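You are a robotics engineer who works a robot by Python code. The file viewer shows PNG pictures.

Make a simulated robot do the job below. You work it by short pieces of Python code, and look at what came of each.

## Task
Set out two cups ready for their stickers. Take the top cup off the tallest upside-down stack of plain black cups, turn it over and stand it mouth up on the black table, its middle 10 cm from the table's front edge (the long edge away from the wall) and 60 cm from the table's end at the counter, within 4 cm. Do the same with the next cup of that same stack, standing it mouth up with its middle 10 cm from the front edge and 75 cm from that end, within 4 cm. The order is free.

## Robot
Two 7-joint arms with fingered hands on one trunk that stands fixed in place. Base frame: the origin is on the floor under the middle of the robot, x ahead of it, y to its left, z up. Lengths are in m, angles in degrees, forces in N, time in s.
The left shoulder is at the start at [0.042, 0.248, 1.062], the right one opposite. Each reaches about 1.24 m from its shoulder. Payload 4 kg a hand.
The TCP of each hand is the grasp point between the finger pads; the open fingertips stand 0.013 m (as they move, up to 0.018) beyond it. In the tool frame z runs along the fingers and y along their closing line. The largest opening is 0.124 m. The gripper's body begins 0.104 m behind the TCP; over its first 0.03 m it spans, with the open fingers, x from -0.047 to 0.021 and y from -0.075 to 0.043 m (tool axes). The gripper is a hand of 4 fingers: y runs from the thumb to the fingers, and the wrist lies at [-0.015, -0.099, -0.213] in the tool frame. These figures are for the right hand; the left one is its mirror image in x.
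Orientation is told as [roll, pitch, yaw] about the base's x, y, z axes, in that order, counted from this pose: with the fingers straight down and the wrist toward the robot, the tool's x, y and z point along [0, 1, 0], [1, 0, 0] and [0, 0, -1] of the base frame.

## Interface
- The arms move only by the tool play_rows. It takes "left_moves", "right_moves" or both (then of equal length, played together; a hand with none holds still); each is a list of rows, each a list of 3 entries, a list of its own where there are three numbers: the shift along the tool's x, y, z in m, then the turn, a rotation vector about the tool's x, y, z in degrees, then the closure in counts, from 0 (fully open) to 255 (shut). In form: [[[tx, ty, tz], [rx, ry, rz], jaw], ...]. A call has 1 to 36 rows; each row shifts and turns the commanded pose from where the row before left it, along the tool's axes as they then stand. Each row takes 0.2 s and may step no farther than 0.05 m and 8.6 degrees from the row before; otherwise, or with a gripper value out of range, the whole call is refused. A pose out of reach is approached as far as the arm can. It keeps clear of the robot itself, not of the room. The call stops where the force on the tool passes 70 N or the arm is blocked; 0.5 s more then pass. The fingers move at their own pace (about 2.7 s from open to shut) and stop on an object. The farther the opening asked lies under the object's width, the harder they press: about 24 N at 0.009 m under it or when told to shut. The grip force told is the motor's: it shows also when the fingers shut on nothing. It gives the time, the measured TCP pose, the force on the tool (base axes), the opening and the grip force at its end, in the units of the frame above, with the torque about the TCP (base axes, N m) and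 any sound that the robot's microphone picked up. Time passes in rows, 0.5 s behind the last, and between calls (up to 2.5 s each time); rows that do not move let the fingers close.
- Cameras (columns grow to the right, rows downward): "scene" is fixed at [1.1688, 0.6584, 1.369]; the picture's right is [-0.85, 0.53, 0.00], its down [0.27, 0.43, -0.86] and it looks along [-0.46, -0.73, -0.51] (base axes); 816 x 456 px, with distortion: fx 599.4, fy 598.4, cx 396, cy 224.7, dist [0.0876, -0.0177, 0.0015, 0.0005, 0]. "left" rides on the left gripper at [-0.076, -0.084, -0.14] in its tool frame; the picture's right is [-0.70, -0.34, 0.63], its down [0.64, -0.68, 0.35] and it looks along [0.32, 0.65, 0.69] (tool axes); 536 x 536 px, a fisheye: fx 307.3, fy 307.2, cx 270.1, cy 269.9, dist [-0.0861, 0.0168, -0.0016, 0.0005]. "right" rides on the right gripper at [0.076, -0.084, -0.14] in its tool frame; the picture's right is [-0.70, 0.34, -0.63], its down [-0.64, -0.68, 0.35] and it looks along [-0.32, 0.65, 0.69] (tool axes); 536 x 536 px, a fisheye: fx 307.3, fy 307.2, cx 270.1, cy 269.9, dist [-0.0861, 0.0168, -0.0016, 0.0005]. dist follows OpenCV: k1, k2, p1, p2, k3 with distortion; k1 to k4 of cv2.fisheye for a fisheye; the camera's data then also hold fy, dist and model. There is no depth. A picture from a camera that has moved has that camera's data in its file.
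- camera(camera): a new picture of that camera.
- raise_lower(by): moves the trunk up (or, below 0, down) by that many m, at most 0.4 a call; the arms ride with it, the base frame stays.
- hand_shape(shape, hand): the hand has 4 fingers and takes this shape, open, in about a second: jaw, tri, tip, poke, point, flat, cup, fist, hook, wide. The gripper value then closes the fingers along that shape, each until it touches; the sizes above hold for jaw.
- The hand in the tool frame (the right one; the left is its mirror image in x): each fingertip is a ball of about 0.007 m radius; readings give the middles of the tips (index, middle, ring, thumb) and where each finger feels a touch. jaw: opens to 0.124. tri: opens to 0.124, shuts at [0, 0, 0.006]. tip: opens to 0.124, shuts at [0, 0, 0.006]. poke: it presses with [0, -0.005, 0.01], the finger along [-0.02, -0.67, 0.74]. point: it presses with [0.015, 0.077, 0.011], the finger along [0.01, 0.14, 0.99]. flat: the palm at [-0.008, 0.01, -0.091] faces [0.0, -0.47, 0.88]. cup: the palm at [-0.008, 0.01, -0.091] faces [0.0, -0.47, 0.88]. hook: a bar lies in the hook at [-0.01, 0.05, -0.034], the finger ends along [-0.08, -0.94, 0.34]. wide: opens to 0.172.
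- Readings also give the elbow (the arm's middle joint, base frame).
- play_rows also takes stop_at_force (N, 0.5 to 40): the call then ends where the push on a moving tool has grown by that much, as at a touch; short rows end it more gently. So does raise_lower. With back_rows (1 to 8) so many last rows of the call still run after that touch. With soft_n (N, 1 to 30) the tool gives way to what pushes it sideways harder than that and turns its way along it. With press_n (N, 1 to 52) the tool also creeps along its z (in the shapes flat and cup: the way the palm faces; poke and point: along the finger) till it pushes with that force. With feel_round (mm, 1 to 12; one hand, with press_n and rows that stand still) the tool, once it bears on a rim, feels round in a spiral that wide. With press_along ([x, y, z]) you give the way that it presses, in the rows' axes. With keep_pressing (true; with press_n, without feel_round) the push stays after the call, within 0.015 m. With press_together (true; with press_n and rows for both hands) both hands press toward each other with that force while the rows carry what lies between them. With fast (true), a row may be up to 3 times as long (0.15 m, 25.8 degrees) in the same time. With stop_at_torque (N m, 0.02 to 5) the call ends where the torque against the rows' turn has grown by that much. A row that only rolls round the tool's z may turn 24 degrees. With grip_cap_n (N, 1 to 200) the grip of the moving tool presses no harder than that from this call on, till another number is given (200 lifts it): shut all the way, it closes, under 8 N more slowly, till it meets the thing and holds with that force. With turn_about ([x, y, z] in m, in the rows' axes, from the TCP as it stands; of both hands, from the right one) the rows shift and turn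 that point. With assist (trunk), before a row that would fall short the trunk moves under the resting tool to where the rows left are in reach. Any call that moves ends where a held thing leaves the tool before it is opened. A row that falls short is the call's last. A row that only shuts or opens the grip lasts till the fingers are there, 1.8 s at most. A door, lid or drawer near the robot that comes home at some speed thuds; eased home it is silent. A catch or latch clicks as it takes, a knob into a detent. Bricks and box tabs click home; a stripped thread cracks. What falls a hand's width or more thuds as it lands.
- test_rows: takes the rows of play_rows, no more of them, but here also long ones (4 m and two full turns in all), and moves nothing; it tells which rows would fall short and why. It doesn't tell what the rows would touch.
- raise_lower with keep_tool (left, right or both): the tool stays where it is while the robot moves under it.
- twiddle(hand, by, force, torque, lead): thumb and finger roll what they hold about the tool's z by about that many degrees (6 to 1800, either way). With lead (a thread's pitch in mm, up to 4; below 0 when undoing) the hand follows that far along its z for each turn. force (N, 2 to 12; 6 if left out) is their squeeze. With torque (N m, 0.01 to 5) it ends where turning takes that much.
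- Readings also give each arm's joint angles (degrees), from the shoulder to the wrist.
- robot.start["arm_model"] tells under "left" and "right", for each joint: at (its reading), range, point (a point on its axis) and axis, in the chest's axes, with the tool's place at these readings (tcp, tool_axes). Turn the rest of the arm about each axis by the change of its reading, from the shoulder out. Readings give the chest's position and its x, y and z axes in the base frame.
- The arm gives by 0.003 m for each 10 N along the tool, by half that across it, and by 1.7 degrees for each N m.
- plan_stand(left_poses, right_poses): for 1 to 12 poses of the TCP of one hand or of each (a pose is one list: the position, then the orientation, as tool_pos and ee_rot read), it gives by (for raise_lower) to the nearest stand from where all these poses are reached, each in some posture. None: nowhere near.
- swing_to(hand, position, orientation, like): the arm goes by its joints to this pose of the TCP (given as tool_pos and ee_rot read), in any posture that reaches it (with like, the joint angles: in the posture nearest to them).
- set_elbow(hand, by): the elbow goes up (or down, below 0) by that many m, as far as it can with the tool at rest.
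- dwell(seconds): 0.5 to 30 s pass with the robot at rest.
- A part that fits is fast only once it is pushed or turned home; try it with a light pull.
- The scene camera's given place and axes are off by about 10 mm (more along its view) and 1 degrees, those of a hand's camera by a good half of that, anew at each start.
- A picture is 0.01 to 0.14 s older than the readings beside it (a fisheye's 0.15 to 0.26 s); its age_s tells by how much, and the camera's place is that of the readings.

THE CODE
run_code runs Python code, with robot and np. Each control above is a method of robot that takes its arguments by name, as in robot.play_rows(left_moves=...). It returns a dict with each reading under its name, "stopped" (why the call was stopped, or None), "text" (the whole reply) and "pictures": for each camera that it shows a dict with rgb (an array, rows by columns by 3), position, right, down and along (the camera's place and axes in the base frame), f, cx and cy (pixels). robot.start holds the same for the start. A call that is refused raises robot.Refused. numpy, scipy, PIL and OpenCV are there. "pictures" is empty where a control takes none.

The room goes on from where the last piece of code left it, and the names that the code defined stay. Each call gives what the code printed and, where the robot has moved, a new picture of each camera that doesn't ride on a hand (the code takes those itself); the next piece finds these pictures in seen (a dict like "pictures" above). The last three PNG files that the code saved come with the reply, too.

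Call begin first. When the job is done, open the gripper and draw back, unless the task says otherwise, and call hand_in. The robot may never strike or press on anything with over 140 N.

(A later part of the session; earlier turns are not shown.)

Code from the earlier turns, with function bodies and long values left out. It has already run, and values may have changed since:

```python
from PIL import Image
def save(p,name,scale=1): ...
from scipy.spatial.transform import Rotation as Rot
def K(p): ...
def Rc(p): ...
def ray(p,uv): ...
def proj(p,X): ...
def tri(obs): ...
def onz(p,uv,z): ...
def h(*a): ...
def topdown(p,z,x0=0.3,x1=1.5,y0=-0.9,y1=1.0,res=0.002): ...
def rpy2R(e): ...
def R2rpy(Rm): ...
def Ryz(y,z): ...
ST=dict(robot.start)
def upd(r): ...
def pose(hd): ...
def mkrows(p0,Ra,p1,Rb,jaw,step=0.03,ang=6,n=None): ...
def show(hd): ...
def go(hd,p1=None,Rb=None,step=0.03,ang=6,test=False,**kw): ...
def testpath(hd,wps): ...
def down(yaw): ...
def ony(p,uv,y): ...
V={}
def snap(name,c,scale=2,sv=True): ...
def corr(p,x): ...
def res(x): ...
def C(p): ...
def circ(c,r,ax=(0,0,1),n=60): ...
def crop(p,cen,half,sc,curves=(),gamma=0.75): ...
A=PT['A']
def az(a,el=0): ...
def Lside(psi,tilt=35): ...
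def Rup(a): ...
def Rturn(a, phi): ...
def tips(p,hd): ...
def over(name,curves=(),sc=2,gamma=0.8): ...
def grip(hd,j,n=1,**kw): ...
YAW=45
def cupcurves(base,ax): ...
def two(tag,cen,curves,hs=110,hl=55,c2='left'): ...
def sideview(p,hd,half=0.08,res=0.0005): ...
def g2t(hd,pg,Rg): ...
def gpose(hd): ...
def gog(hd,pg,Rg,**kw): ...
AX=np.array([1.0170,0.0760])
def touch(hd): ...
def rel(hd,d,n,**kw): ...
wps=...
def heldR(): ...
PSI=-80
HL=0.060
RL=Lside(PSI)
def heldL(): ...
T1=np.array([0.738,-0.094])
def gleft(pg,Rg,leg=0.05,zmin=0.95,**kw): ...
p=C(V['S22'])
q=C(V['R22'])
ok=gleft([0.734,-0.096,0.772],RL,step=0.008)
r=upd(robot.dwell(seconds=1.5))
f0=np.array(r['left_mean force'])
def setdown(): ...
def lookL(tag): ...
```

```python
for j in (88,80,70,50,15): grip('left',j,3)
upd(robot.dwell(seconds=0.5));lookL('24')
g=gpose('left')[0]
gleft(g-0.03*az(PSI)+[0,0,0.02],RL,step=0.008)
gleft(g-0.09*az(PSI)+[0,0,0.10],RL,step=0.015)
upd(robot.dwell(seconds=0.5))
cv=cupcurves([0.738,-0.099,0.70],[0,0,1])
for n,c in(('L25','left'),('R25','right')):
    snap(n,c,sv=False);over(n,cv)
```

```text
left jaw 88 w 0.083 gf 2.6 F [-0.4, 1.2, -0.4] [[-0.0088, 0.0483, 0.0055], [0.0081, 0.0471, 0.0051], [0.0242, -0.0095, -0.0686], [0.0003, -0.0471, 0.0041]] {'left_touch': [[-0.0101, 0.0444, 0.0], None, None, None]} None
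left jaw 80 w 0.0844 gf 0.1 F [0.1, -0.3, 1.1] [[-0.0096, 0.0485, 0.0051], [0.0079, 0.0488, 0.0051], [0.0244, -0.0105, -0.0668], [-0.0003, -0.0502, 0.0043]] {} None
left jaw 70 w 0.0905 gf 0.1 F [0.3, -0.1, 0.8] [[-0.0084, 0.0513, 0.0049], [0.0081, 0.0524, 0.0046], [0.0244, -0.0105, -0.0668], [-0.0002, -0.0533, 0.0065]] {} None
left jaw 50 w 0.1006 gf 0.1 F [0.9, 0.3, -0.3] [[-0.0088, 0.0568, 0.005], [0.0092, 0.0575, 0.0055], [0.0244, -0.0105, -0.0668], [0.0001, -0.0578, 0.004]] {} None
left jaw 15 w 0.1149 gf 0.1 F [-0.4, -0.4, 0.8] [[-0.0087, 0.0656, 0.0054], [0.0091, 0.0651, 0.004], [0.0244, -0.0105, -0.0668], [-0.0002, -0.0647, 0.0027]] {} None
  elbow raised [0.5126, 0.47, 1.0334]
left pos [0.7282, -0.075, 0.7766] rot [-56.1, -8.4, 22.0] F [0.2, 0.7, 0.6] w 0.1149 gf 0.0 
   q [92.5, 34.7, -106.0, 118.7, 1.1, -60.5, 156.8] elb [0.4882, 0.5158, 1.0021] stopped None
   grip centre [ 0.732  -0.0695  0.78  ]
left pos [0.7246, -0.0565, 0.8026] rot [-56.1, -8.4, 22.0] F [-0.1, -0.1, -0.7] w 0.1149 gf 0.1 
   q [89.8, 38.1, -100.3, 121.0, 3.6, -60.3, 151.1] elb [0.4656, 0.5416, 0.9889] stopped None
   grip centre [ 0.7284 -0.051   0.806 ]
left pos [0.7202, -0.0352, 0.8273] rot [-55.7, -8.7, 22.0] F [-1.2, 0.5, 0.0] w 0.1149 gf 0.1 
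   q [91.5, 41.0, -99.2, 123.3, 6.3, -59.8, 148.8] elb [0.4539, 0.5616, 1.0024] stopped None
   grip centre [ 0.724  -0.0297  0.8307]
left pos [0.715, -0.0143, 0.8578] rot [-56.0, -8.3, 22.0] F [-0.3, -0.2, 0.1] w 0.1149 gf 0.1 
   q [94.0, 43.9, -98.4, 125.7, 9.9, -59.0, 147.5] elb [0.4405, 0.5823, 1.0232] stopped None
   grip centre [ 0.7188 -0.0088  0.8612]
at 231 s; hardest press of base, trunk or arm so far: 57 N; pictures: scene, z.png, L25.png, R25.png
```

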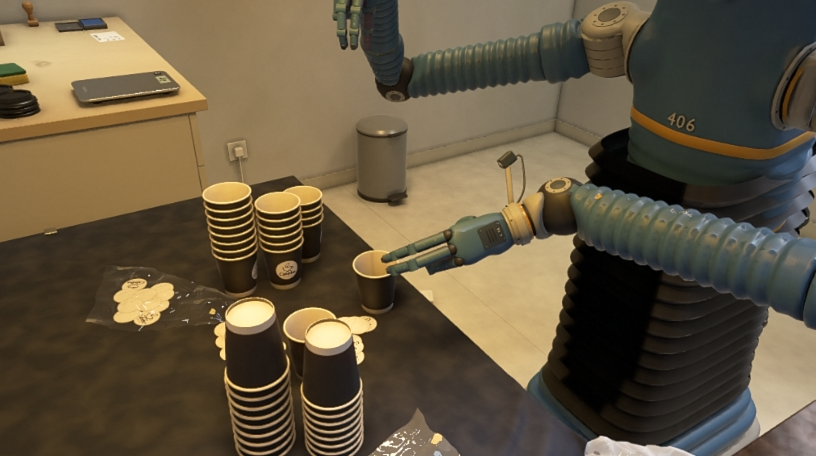

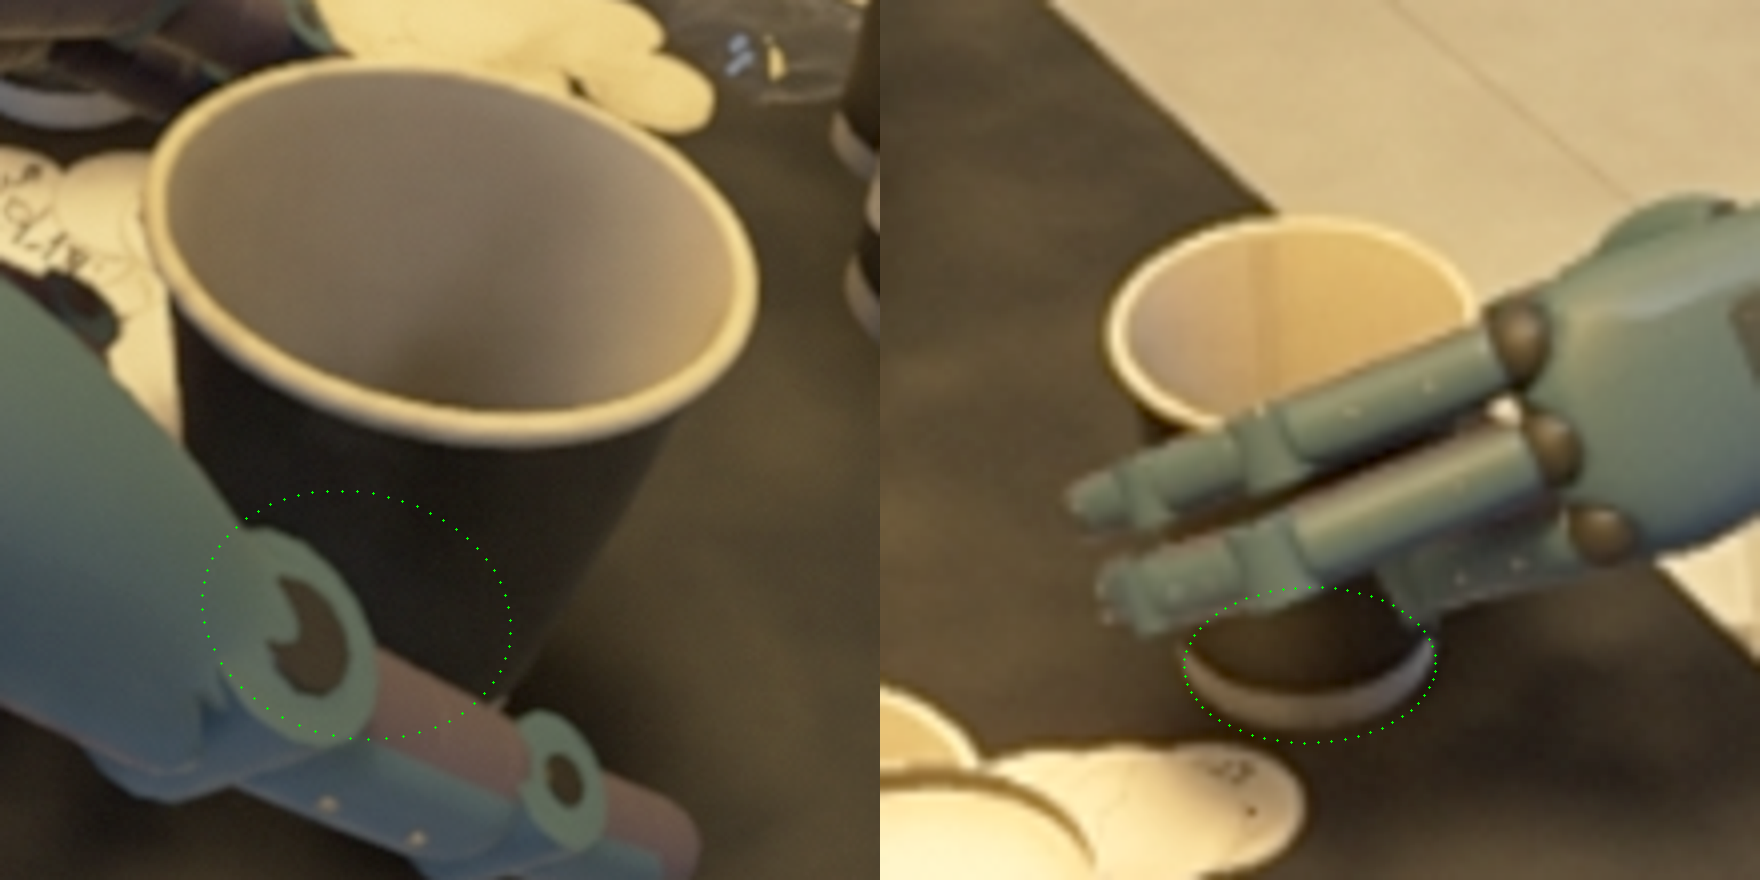

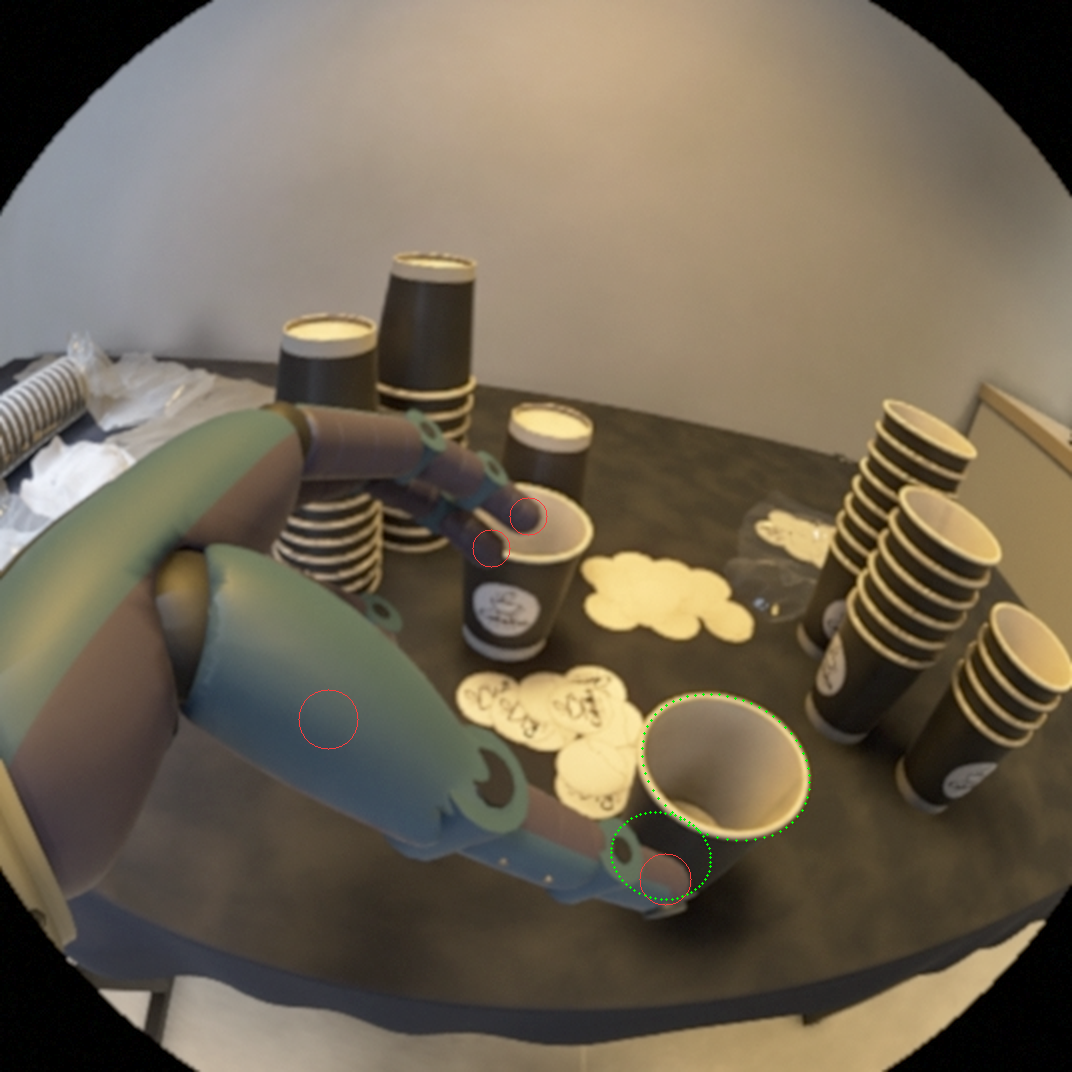

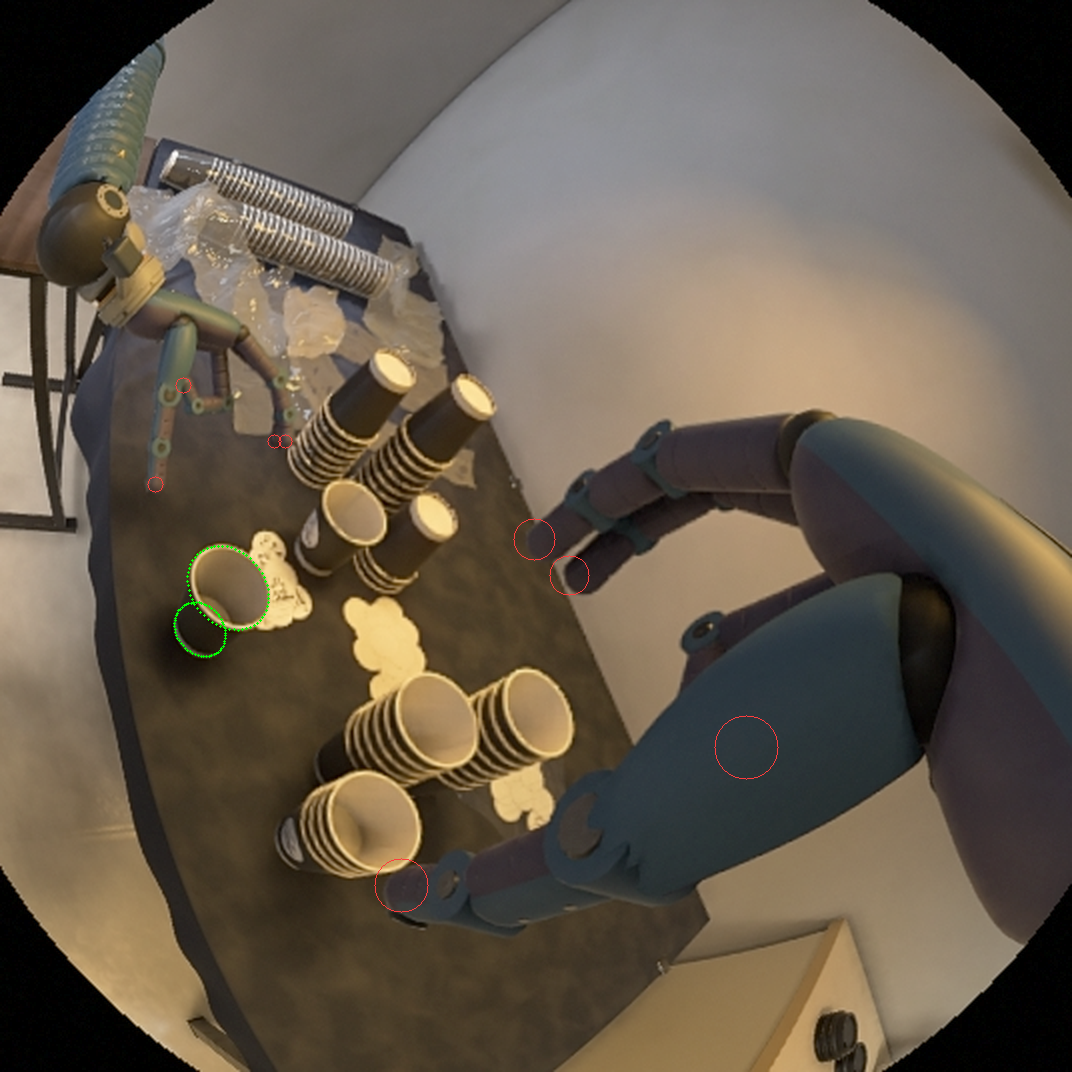

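```python
gleft([0.70,0.05,1.0],RL,leg=0.08)
gleft([0.64,0.24,1.15],RL,leg=0.08)
grip('right',40,2)
gog('right',[0.85,-0.03,1.08],down(YAW))
gog('right',[*AX,1.02],down(YAW))
gog('right',[*AX,0.95],down(YAW),step=0.015)
upd(robot.dwell(seconds=0.5))
A2=A-[0,0,0.016]
two('26',[1.0,0.08,0.92],cupcurves(A2,[0,0,-1]))
snap('R26','right',sv=False);over('R26',cupcurves(A2,[0,0,-1]))
```

```text
left pos [0.7071, 0.0148, 0.9255] rot [-56.0, -8.3, 22.0] F [0.4, 0.0, 0.3] w 0.1149 gf 0.1 
   q [99.5, 48.0, -96.5, 128.8, 18.0, -58.3, 144.1] elb [0.4148, 0.614, 1.0679] stopped None
   grip centre [0.7109 0.0203 0.9289]
left pos [0.6956, 0.0466, 0.9963] rot [-55.8, -8.2, 22.2] F [-0.4, 0.6, 0.2] w 0.1149 gf 0.0 
   q [107.0, 52.4, -94.9, 131.3, 28.2, -57.4, 139.9] elb [0.3837, 0.6384, 1.109] stopped None
   grip centre [0.6994 0.0522 0.9997]
left pos [0.682, 0.093, 1.0354] rot [-55.9, -8.2, 22.3] F [-0.4, 0.1, -0.1] w 0.1149 gf 0.0 
   q [112.0, 58.7, -94.2, 133.1, 35.6, -54.4, 135.0] elb [0.3371, 0.6746, 1.1231] stopped None
   grip centre [0.6857 0.0986 1.0388]
left pos [0.6658, 0.1405, 1.0721] rot [-55.9, -8.2, 22.3] F [0.0, -1.0, -0.1] w 0.1149 gf 0.1 
   q [115.2, 65.1, -93.2, 134.3, 43.1, -51.7, 128.7] elb [0.2828, 0.7042, 1.1268] stopped None
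   grip centre [0.6695 0.1461 1.0755]
left pos [0.6512, 0.188, 1.1111] rot [-55.6, -8.5, 22.1] F [-0.3, 0.4, 0.6] w 0.1149 gf 0.1 
   q [118.3, 71.0, -91.9, 134.2, 51.9, -49.6, 120.5] elb [0.2337, 0.7302, 1.1386] stopped None
   grip centre [0.655  0.1935 1.1145]
left pos [0.6346, 0.2324, 1.1471] rot [-56.3, -8.4, 22.3] F [0.4, 0.5, -0.7] w 0.1149 gf 0.0 
   q [120.9, 76.4, -89.3, 133.5, 61.5, -48.5, 112.2] elb [0.1883, 0.745, 1.126] stopped None
   grip centre [0.6383 0.238  1.1504]
right jaw 40 w 0.1068 gf 0.1 F [-0.3, 0.9, 0.0] [[0.0096, 0.0593, 0.0053], [-0.0078, 0.0586, 0.005], [-0.0236, -0.0111, -0.0674], [-0.0001, -0.0594, 0.0039]] {} None
right pos [0.848, -0.0352, 1.0734] rot [-0.2, -14.6, 45.0] F [0.0, -0.1, 0.0] w 0.1069 gf 0.0 
   q [80.3, 23.0, -38.6, 94.0, 62.3, -81.8, 7.5] elb [0.5135, -0.4277, 0.9401] stopped None
   grip centre [ 0.8527 -0.0305  1.0798]
right pos [1.0085, 0.0723, 1.0129] rot [0.4, -14.6, 45.1] F [-0.4, 0.8, -0.1] w 0.1069 gf 0.0 
   q [85.8, 7.0, -42.6, 61.1, 58.4, -68.8, -6.7] elb [0.549, -0.2881, 0.9787] stopped None
   grip centre [1.0132 0.077  1.0193]
right pos [1.0155, 0.0695, 0.9421] rot [-0.3, -14.8, 45.2] F [0.4, 0.3, 0.0] w 0.1069 gf 0.0 
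   q [82.1, 7.9, -44.2, 61.8, 57.5, -64.8, -7.9] elb [0.5468, -0.2912, 0.938] stopped None
   grip centre [1.0201 0.0742 0.9485]
at 246 s; hardest press of base, trunk or arm so far: 57 N; pictures: scene, z26.png, R26.png
```

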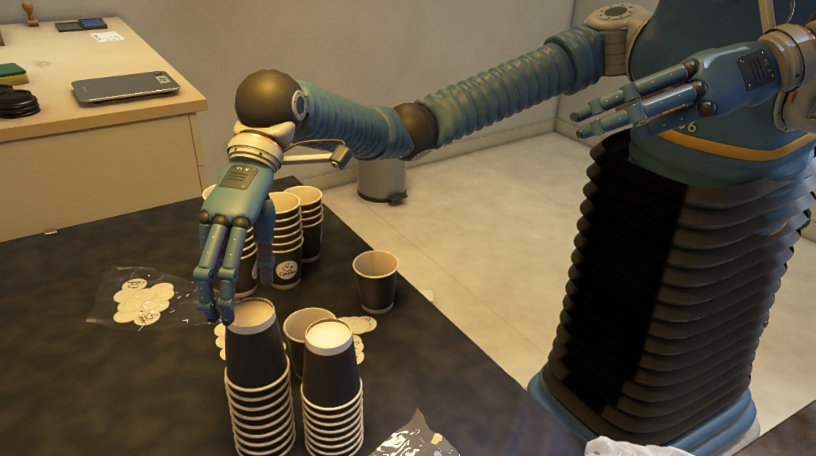

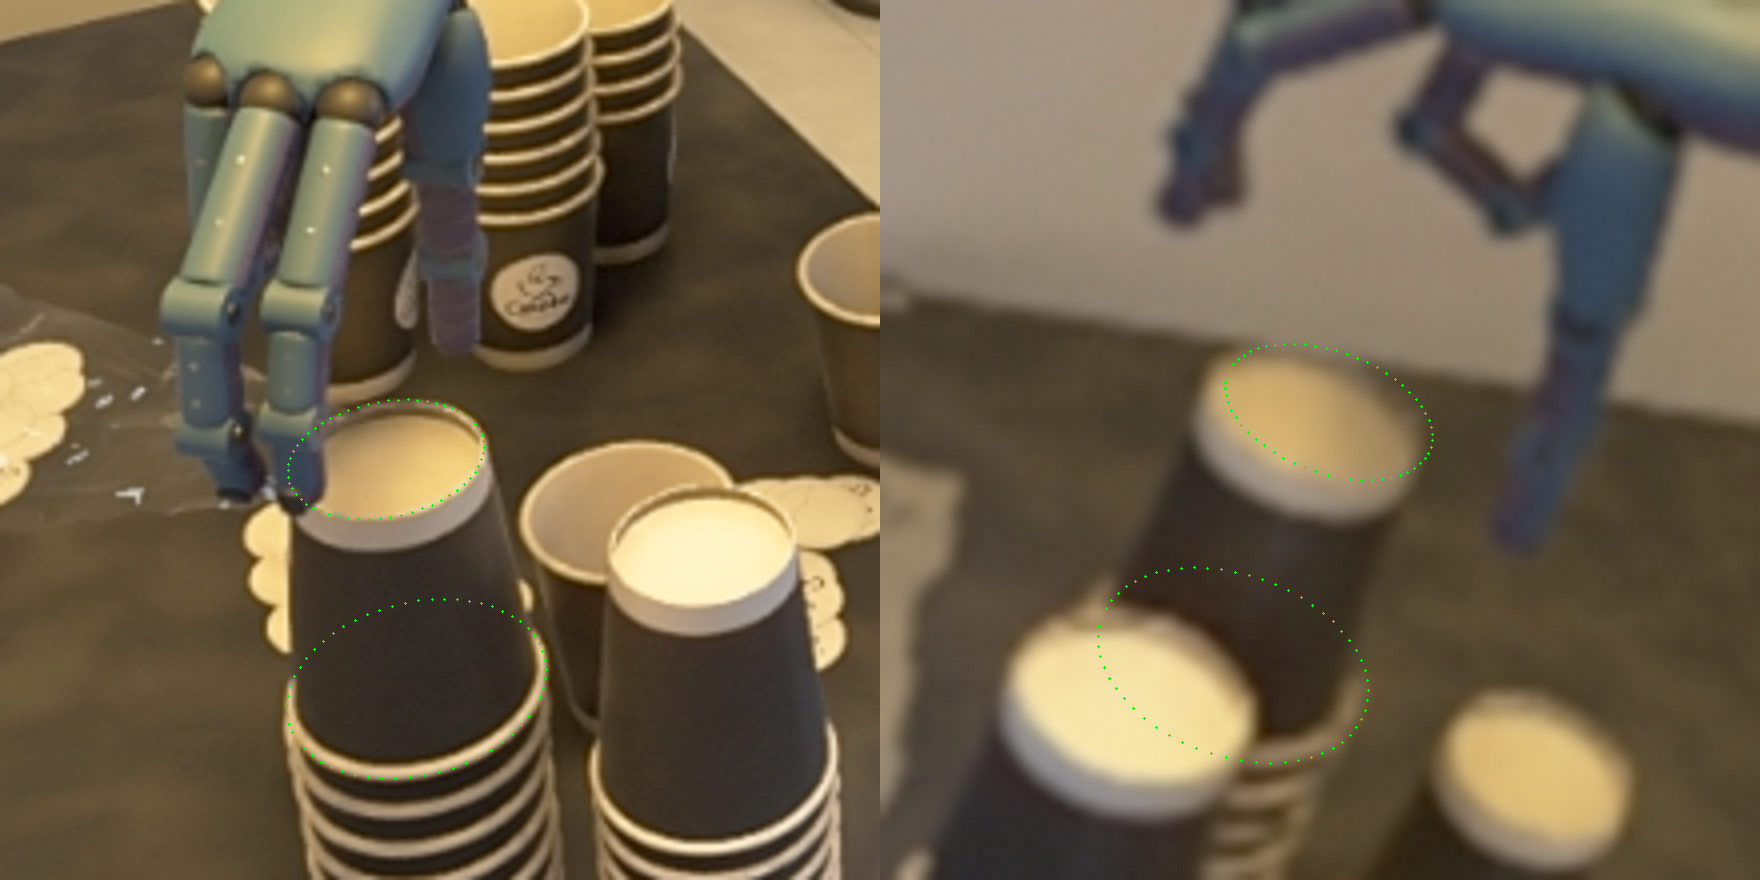

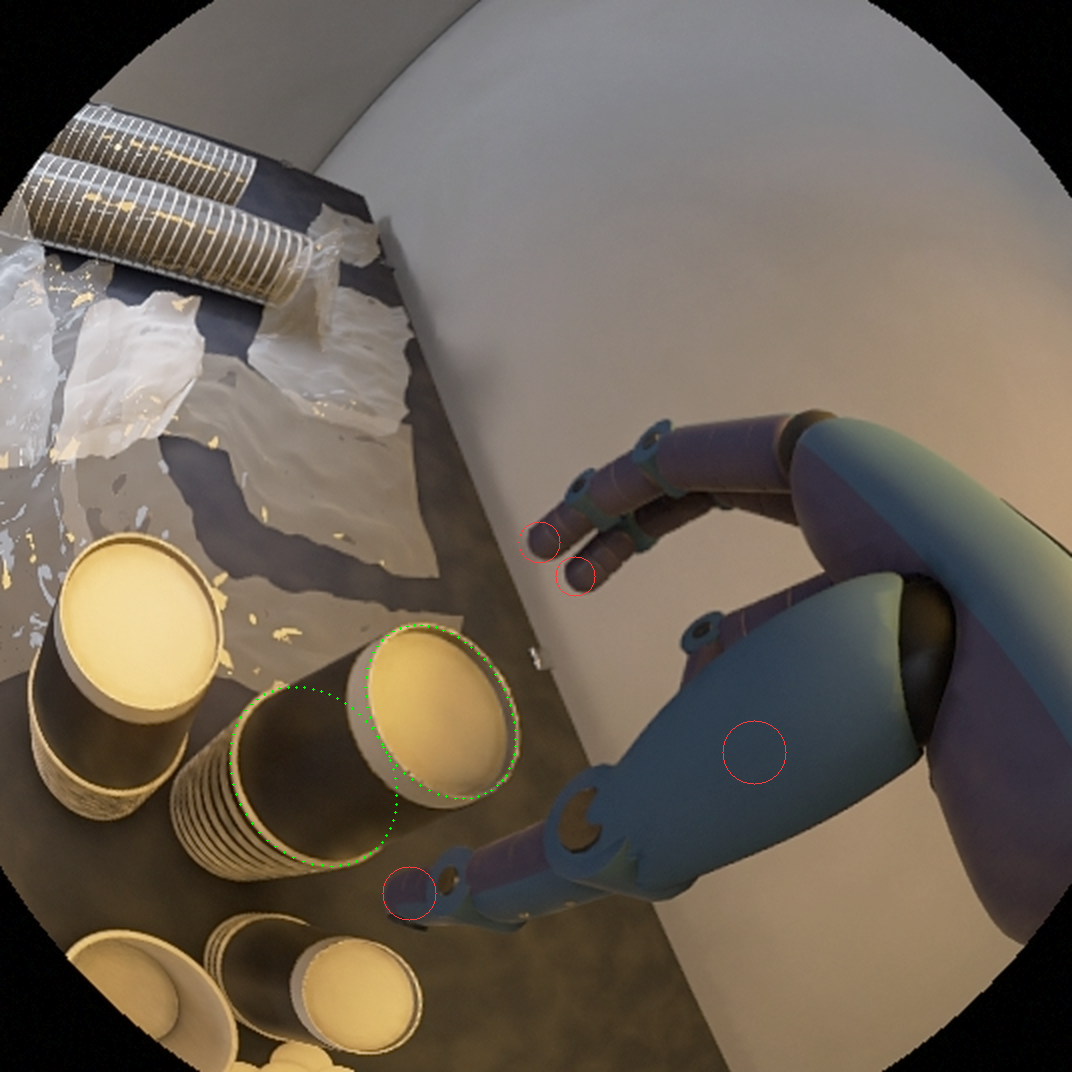

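```python
gog('right',[1.0172,0.0752,0.897],down(YAW),step=0.008,stop_at_force=4)
upd(robot.dwell(seconds=0.5));print(gpose('right')[0])
snap('R27','right',sv=False)
a=crop(C(V['R10']),(240,345),110,4);b=crop(C(V['R27']),(240,345),110,4)
Image.fromarray(np.hstack([a,((a.astype(float)+b)/2).astype(np.uint8)])).save('cmp.png')
```

```text
right pos [1.0115, 0.0724, 0.892] rot [-0.4, -14.7, 44.7] F [0.6, 0.0, -0.1] w 0.1069 gf 0.1 
   q [78.6, 8.3, -44.7, 63.2, 55.6, -62.4, -7.4] elb [0.538, -0.2984, 0.9072] stopped None
   grip centre [1.0162 0.0771 0.8984]
[1.0162 0.077  0.8984]
at 249 s; hardest press of base, trunk or arm so far: 57 N; pictures: scene, cmp.png
```

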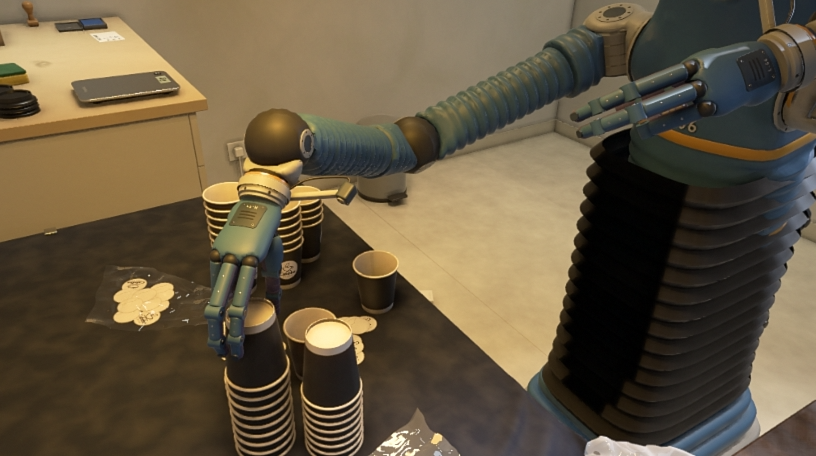

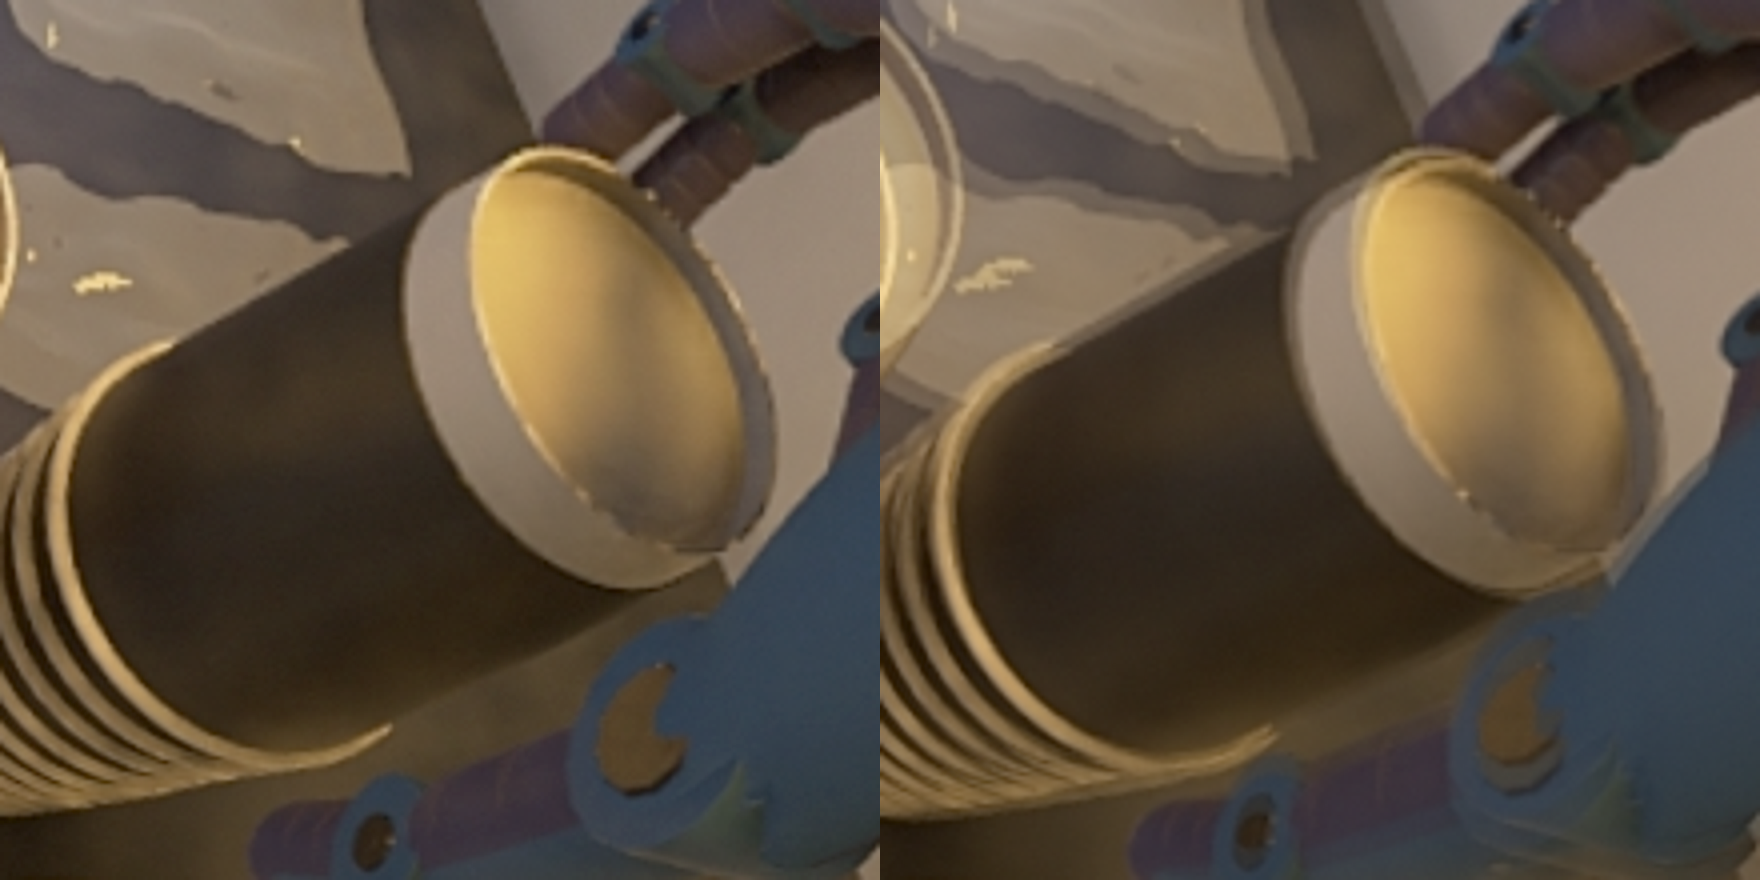

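```python
grip('right',70,2,grip_cap_n=3)
for j in (80,88,96,104): grip('right',j,2)
for j in (112,125): grip('right',j,3,grip_cap_n=3)
r=upd(robot.dwell(seconds=1.5));print(r['right_mean force'])
rel('right',[0,0,0.025],10)
r=upd(robot.dwell(seconds=1.5));print(r['right_mean force'])
two('28',[1.0,0.08,0.88],cupcurves(A2,[0,0,-1]))
snap('R28','right',sv=False)
a=crop(C(V['R13']),(240,345),110,4);b=crop(C(V['R28']),(240,345),110,4)
Image.fromarray(np.hstack([a,b])).save('cmp.png')
```

```text
right jaw 70 w 0.0905 gf 0.1 F [-0.9, 0.6, -0.8] [[0.0079, 0.0527, 0.0056], [-0.0098, 0.0527, 0.0056], [-0.0234, -0.01, -0.0674], [0.0002, -0.0538, 0.0069]] {} None
right jaw 80 w 0.0856 gf 0.1 F [0.3, 0.2, 1.2] [[0.0076, 0.0502, 0.0047], [-0.0089, 0.0504, 0.0055], [-0.0234, -0.01, -0.0674], [-0.0006, -0.0513, 0.0048]] {} None
right jaw 88 w 0.0831 gf 0.0 F [-0.9, 1.1, -0.1] [[0.0078, 0.0481, 0.0056], [-0.0088, 0.048, 0.005], [-0.0234, -0.01, -0.0674], [0.0003, -0.0492, 0.0044]] {} None
right jaw 96 w 0.0771 gf 0.0 F [0.1, -0.8, -0.2] [[0.0083, 0.0468, 0.005], [-0.0089, 0.0456, 0.0044], [-0.0234, -0.01, -0.0674], [0.0, -0.0459, 0.0039]] {} None
right jaw 104 w 0.0732 gf 0.1 F [0.4, 0.3, -0.6] [[0.0081, 0.044, 0.0047], [-0.0084, 0.0443, 0.0055], [-0.0237, -0.0109, -0.0671], [0.0, -0.0438, 0.0055]] {} None
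right jaw 112 w 0.0707 gf 3.2 F [0.0, 0.5, 0.5] [[0.0087, 0.0416, 0.0036], [-0.0089, 0.0422, 0.0058], [-0.0243, -0.0086, -0.0732], [-0.0003, -0.0431, 0.0047]] {'right_touch': [[0.0065, 0.0371, 0.004], [-0.0062, 0.0364, 0.0034], None, [0.0029, -0.0205, -0.0155]]} None
right jaw 125 w 0.0705 gf 3.3 F [-0.4, -0.1, 0.6] [[0.0087, 0.042, 0.0052], [-0.0089, 0.0422, 0.0058], [-0.0243, -0.0086, -0.0732], [0.0005, -0.0414, 0.0053]] {'right_touch': [[0.0073, 0.0362, 0.0037], [-0.0059, 0.0362, 0.004], None, [0.0029, -0.02, -0.0145]]} None
[-0.07, -0.3, 0.02]
right pos [1.012, 0.0724, 0.9156] rot [-0.4, -14.7, 44.7] F [0.2, -0.4, -0.1] w 0.0697 gf 3.2 
   q [80.0, 8.1, -44.2, 63.1, 56.0, -63.8, -7.1] elb [0.5389, -0.296, 0.9194] stopped None
   touch [[0.0064, 0.0356, 0.0043], [-0.0057, 0.0348, 0.0042], None, [0.0029, -0.0204, -0.014]] gf 3.2
[-0.18, 0.03, 0.0]
at 262 s; hardest press of base, trunk or arm so far: 57 N; pictures: scene, z28.png, cmp.png
```

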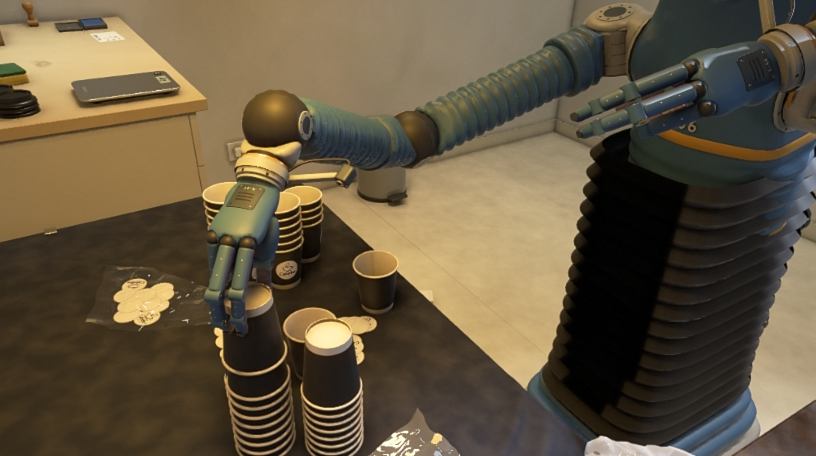

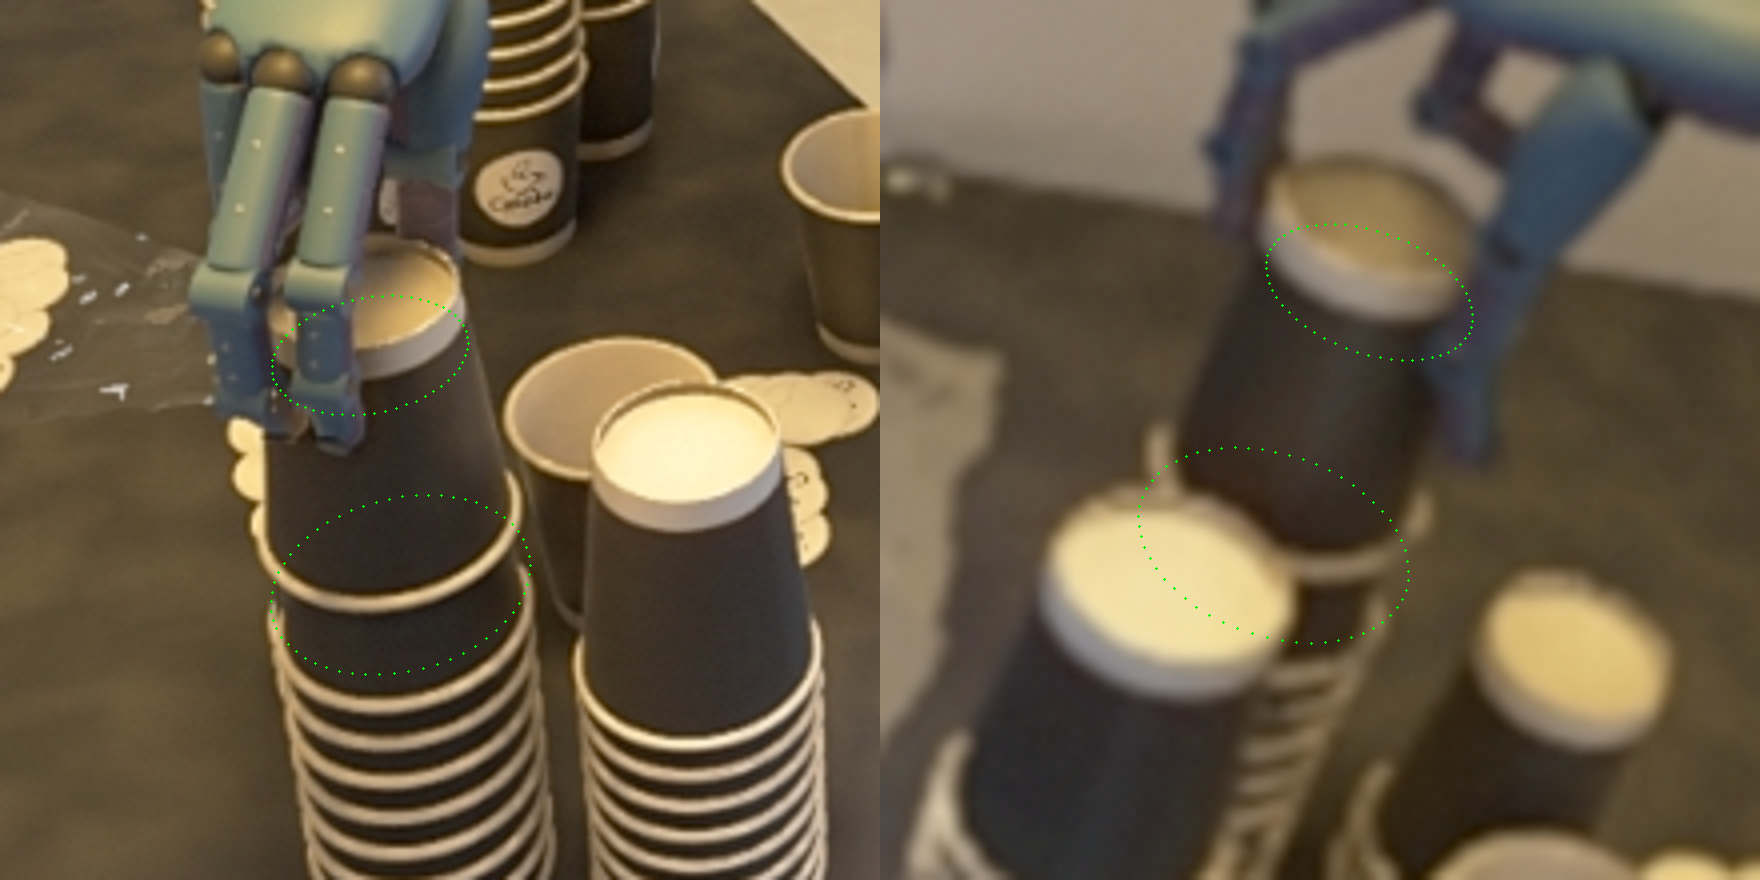

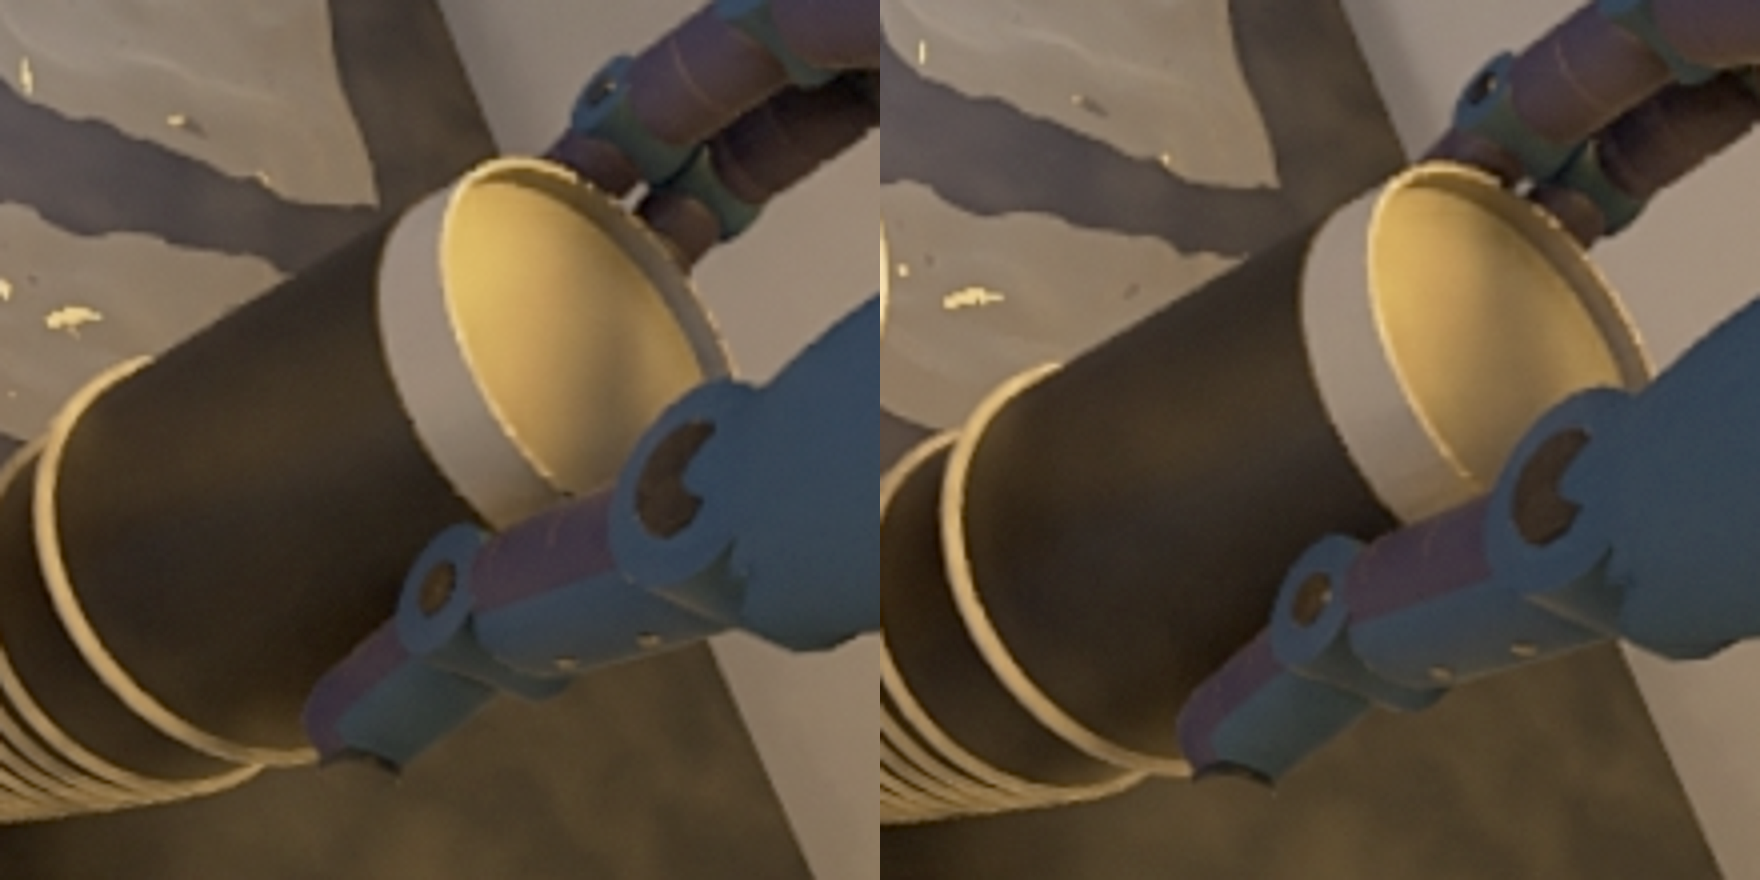

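```python
DEP=0.022
def heldR():
    pg,Rg=gpose('right');return cupcurves(pg-DEP*Rg[:,2],Rg[:,2])
rel('right',[0,0,0.05],12)
rel('right',[0,0,0.06],10)
snap('S29','scene',sv=False)
rel('right',[0,0,0.04],5)
for w in wps:
    gog('right',*w,step=0.015,ang=4);touch('right')
    if ST['stopped']: break
if not ST['stopped']:
    grip('left',0,2)
    pg,Rg=gpose('right');tgt=pg+(HL-DEP)*Rg[:,2]
    gleft(tgt-0.10*az(PSI)+[0,0,0.02],RL,leg=0.08,step=0.02)
    upd(robot.dwell(seconds=0.5))
    for n,c in(('L30','left'),('S30','scene')):
        snap(n,c,sv=False);over(n,heldR())
```

```text
right pos [1.012, 0.0727, 0.967] rot [-0.4, -14.7, 44.7] F [0.0, 0.1, -0.7] w 0.0697 gf 2.6 
   q [83.7, 7.7, -44.1, 62.1, 57.4, -66.2, -6.3] elb [0.5472, -0.2938, 0.9464] stopped None
   touch [[0.0063, 0.0348, 0.0035], [-0.0062, 0.0349, 0.0029], None, [0.0025, -0.0196, -0.0142]] gf 2.6
right pos [1.0119, 0.0713, 1.0265] rot [-0.4, -14.7, 44.7] F [0.3, -0.5, 0.0] w 0.0697 gf 2.8 
   q [87.7, 6.7, -42.9, 60.2, 58.3, -69.2, -6.3] elb [0.5579, -0.2832, 0.9865] stopped None
   touch [[0.0058, 0.0351, 0.0046], [-0.0067, 0.0346, 0.004], None, [0.0036, -0.0197, -0.0141]] gf 2.8
right pos [1.0104, 0.0712, 1.0655] rot [-0.4, -14.7, 44.7] F [-0.6, 0.7, 0.2] w 0.0697 gf 3.3 
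   q [90.5, 6.0, -42.0, 58.3, 58.9, -71.0, -6.5] elb [0.5606, -0.2811, 1.0116] stopped None
   touch [[0.0061, 0.0356, 0.004], [-0.0072, 0.0349, 0.0039], None, [0.0032, -0.0201, -0.0144]] gf 3.3
right pos [0.7467, -0.0365, 1.0748] rot [0.7, -14.8, 54.8] F [-0.8, -1.1, -0.8] w 0.0697 gf 2.7 
   q [76.8, 25.7, -34.6, 105.9, 70.5, -85.8, 7.1] elb [0.4974, -0.4543, 0.9089] stopped None
   grip centre [ 0.7505 -0.0312  1.0812]
   touch [[0.0063, 0.0347, 0.0038], [-0.0051, 0.0353, 0.0034], None, [0.0025, -0.0197, -0.0141]] gf 2.7
right pos [0.6745, -0.0426, 1.0965] rot [45.6, -10.2, 49.7] F [0.1, -0.5, -0.2] w 0.0696 gf 3.0 
   q [68.6, 22.8, -22.7, 101.4, 97.4, -88.1, 26.6] elb [0.4781, -0.436, 0.8473] stopped None
   grip centre [ 0.6817 -0.0391  1.101 ]
   touch [[0.0068, 0.0356, 0.0044], [-0.0064, 0.0347, 0.0045], None, [0.0029, -0.0189, -0.0136]] gf 3.0
right pos [0.6392, -0.0204, 1.1298] rot [90.2, -0.1, 50.1] F [-1.0, 0.5, 0.1] w 0.0696 gf 2.6 
   q [58.2, 16.2, -16.7, 100.6, 114.8, -78.7, 52.2] elb [0.4455, -0.3831, 0.7614] stopped None
   grip centre [ 0.6478 -0.0171  1.1298]
   touch [[0.0071, 0.0347, 0.004], [-0.0059, 0.0347, 0.0034], None, [0.0029, -0.0194, -0.0141]] gf 2.6
right pos [0.645, -0.0071, 1.1441] rot [133.9, 10.5, 64.5] F [-0.5, 0.3, -0.8] w 0.0696 gf 3.2 
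   q [48.7, 12.9, -18.9, 103.3, 130.3, -60.9, 76.9] elb [0.3957, -0.354, 0.6919] stopped None
   grip centre [ 0.6511 -0.0019  1.1396]
   touch [[0.0075, 0.0353, 0.0032], [-0.0053, 0.0353, 0.0044], None, [0.0032, -0.0198, -0.014]] gf 3.2
right pos [0.6685, -0.0062, 1.1051] rot [-179.8, 14.4, 80.0] F [-0.4, 0.8, -0.5] w 0.0696 gf 3.6 
   q [37.5, 15.7, -24.1, 114.4, 132.7, -31.4, 107.9] elb [0.3136, -0.3759, 0.6366] stopped None
   grip centre [0.6696 0.0003 1.0988]
   touch [[0.0066, 0.0347, 0.0038], [-0.0063, 0.0349, 0.0033], None, [0.0025, -0.0194, -0.0134]] gf 3.6
left jaw 0 w 0.1068 gf 0.0 F [0.3, -0.4, 0.3] [[-0.0086, 0.0695, 0.0047], [0.0091, 0.0694, 0.0048], [0.0244, -0.0105, -0.0668], [0.0007, -0.0685, 0.0006]] {'right_touch': [[0.0063, 0.034, 0.0037], [-0.006, 0.0353, 0.004], None, [0.0024, -0.0197, -0.014]]} None
left pos [0.6412, 0.1637, 1.1502] rot [-55.8, -8.4, 22.0] F [-0.6, 1.1, 0.4] w 0.1068 gf 0.0 
   q [124.0, 67.5, -91.6, 134.0, 56.2, -53.4, 122.1] elb [0.2516, 0.7162, 1.159] stopped None
   grip centre [0.645  0.1692 1.1536]
left pos [0.6507, 0.0911, 1.154] rot [-55.8, -8.4, 22.1] F [0.0, 0.6, 0.4] w 0.1068 gf 0.0 
   q [123.2, 58.3, -90.4, 132.9, 52.1, -58.5, 129.6] elb [0.3188, 0.6694, 1.1864] stopped None
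   grip centre [0.6545 0.0966 1.1574]
at 297 s; hardest press of base, trunk or arm so far: 57 N; pictures: scene, L30.png, S30.png
```

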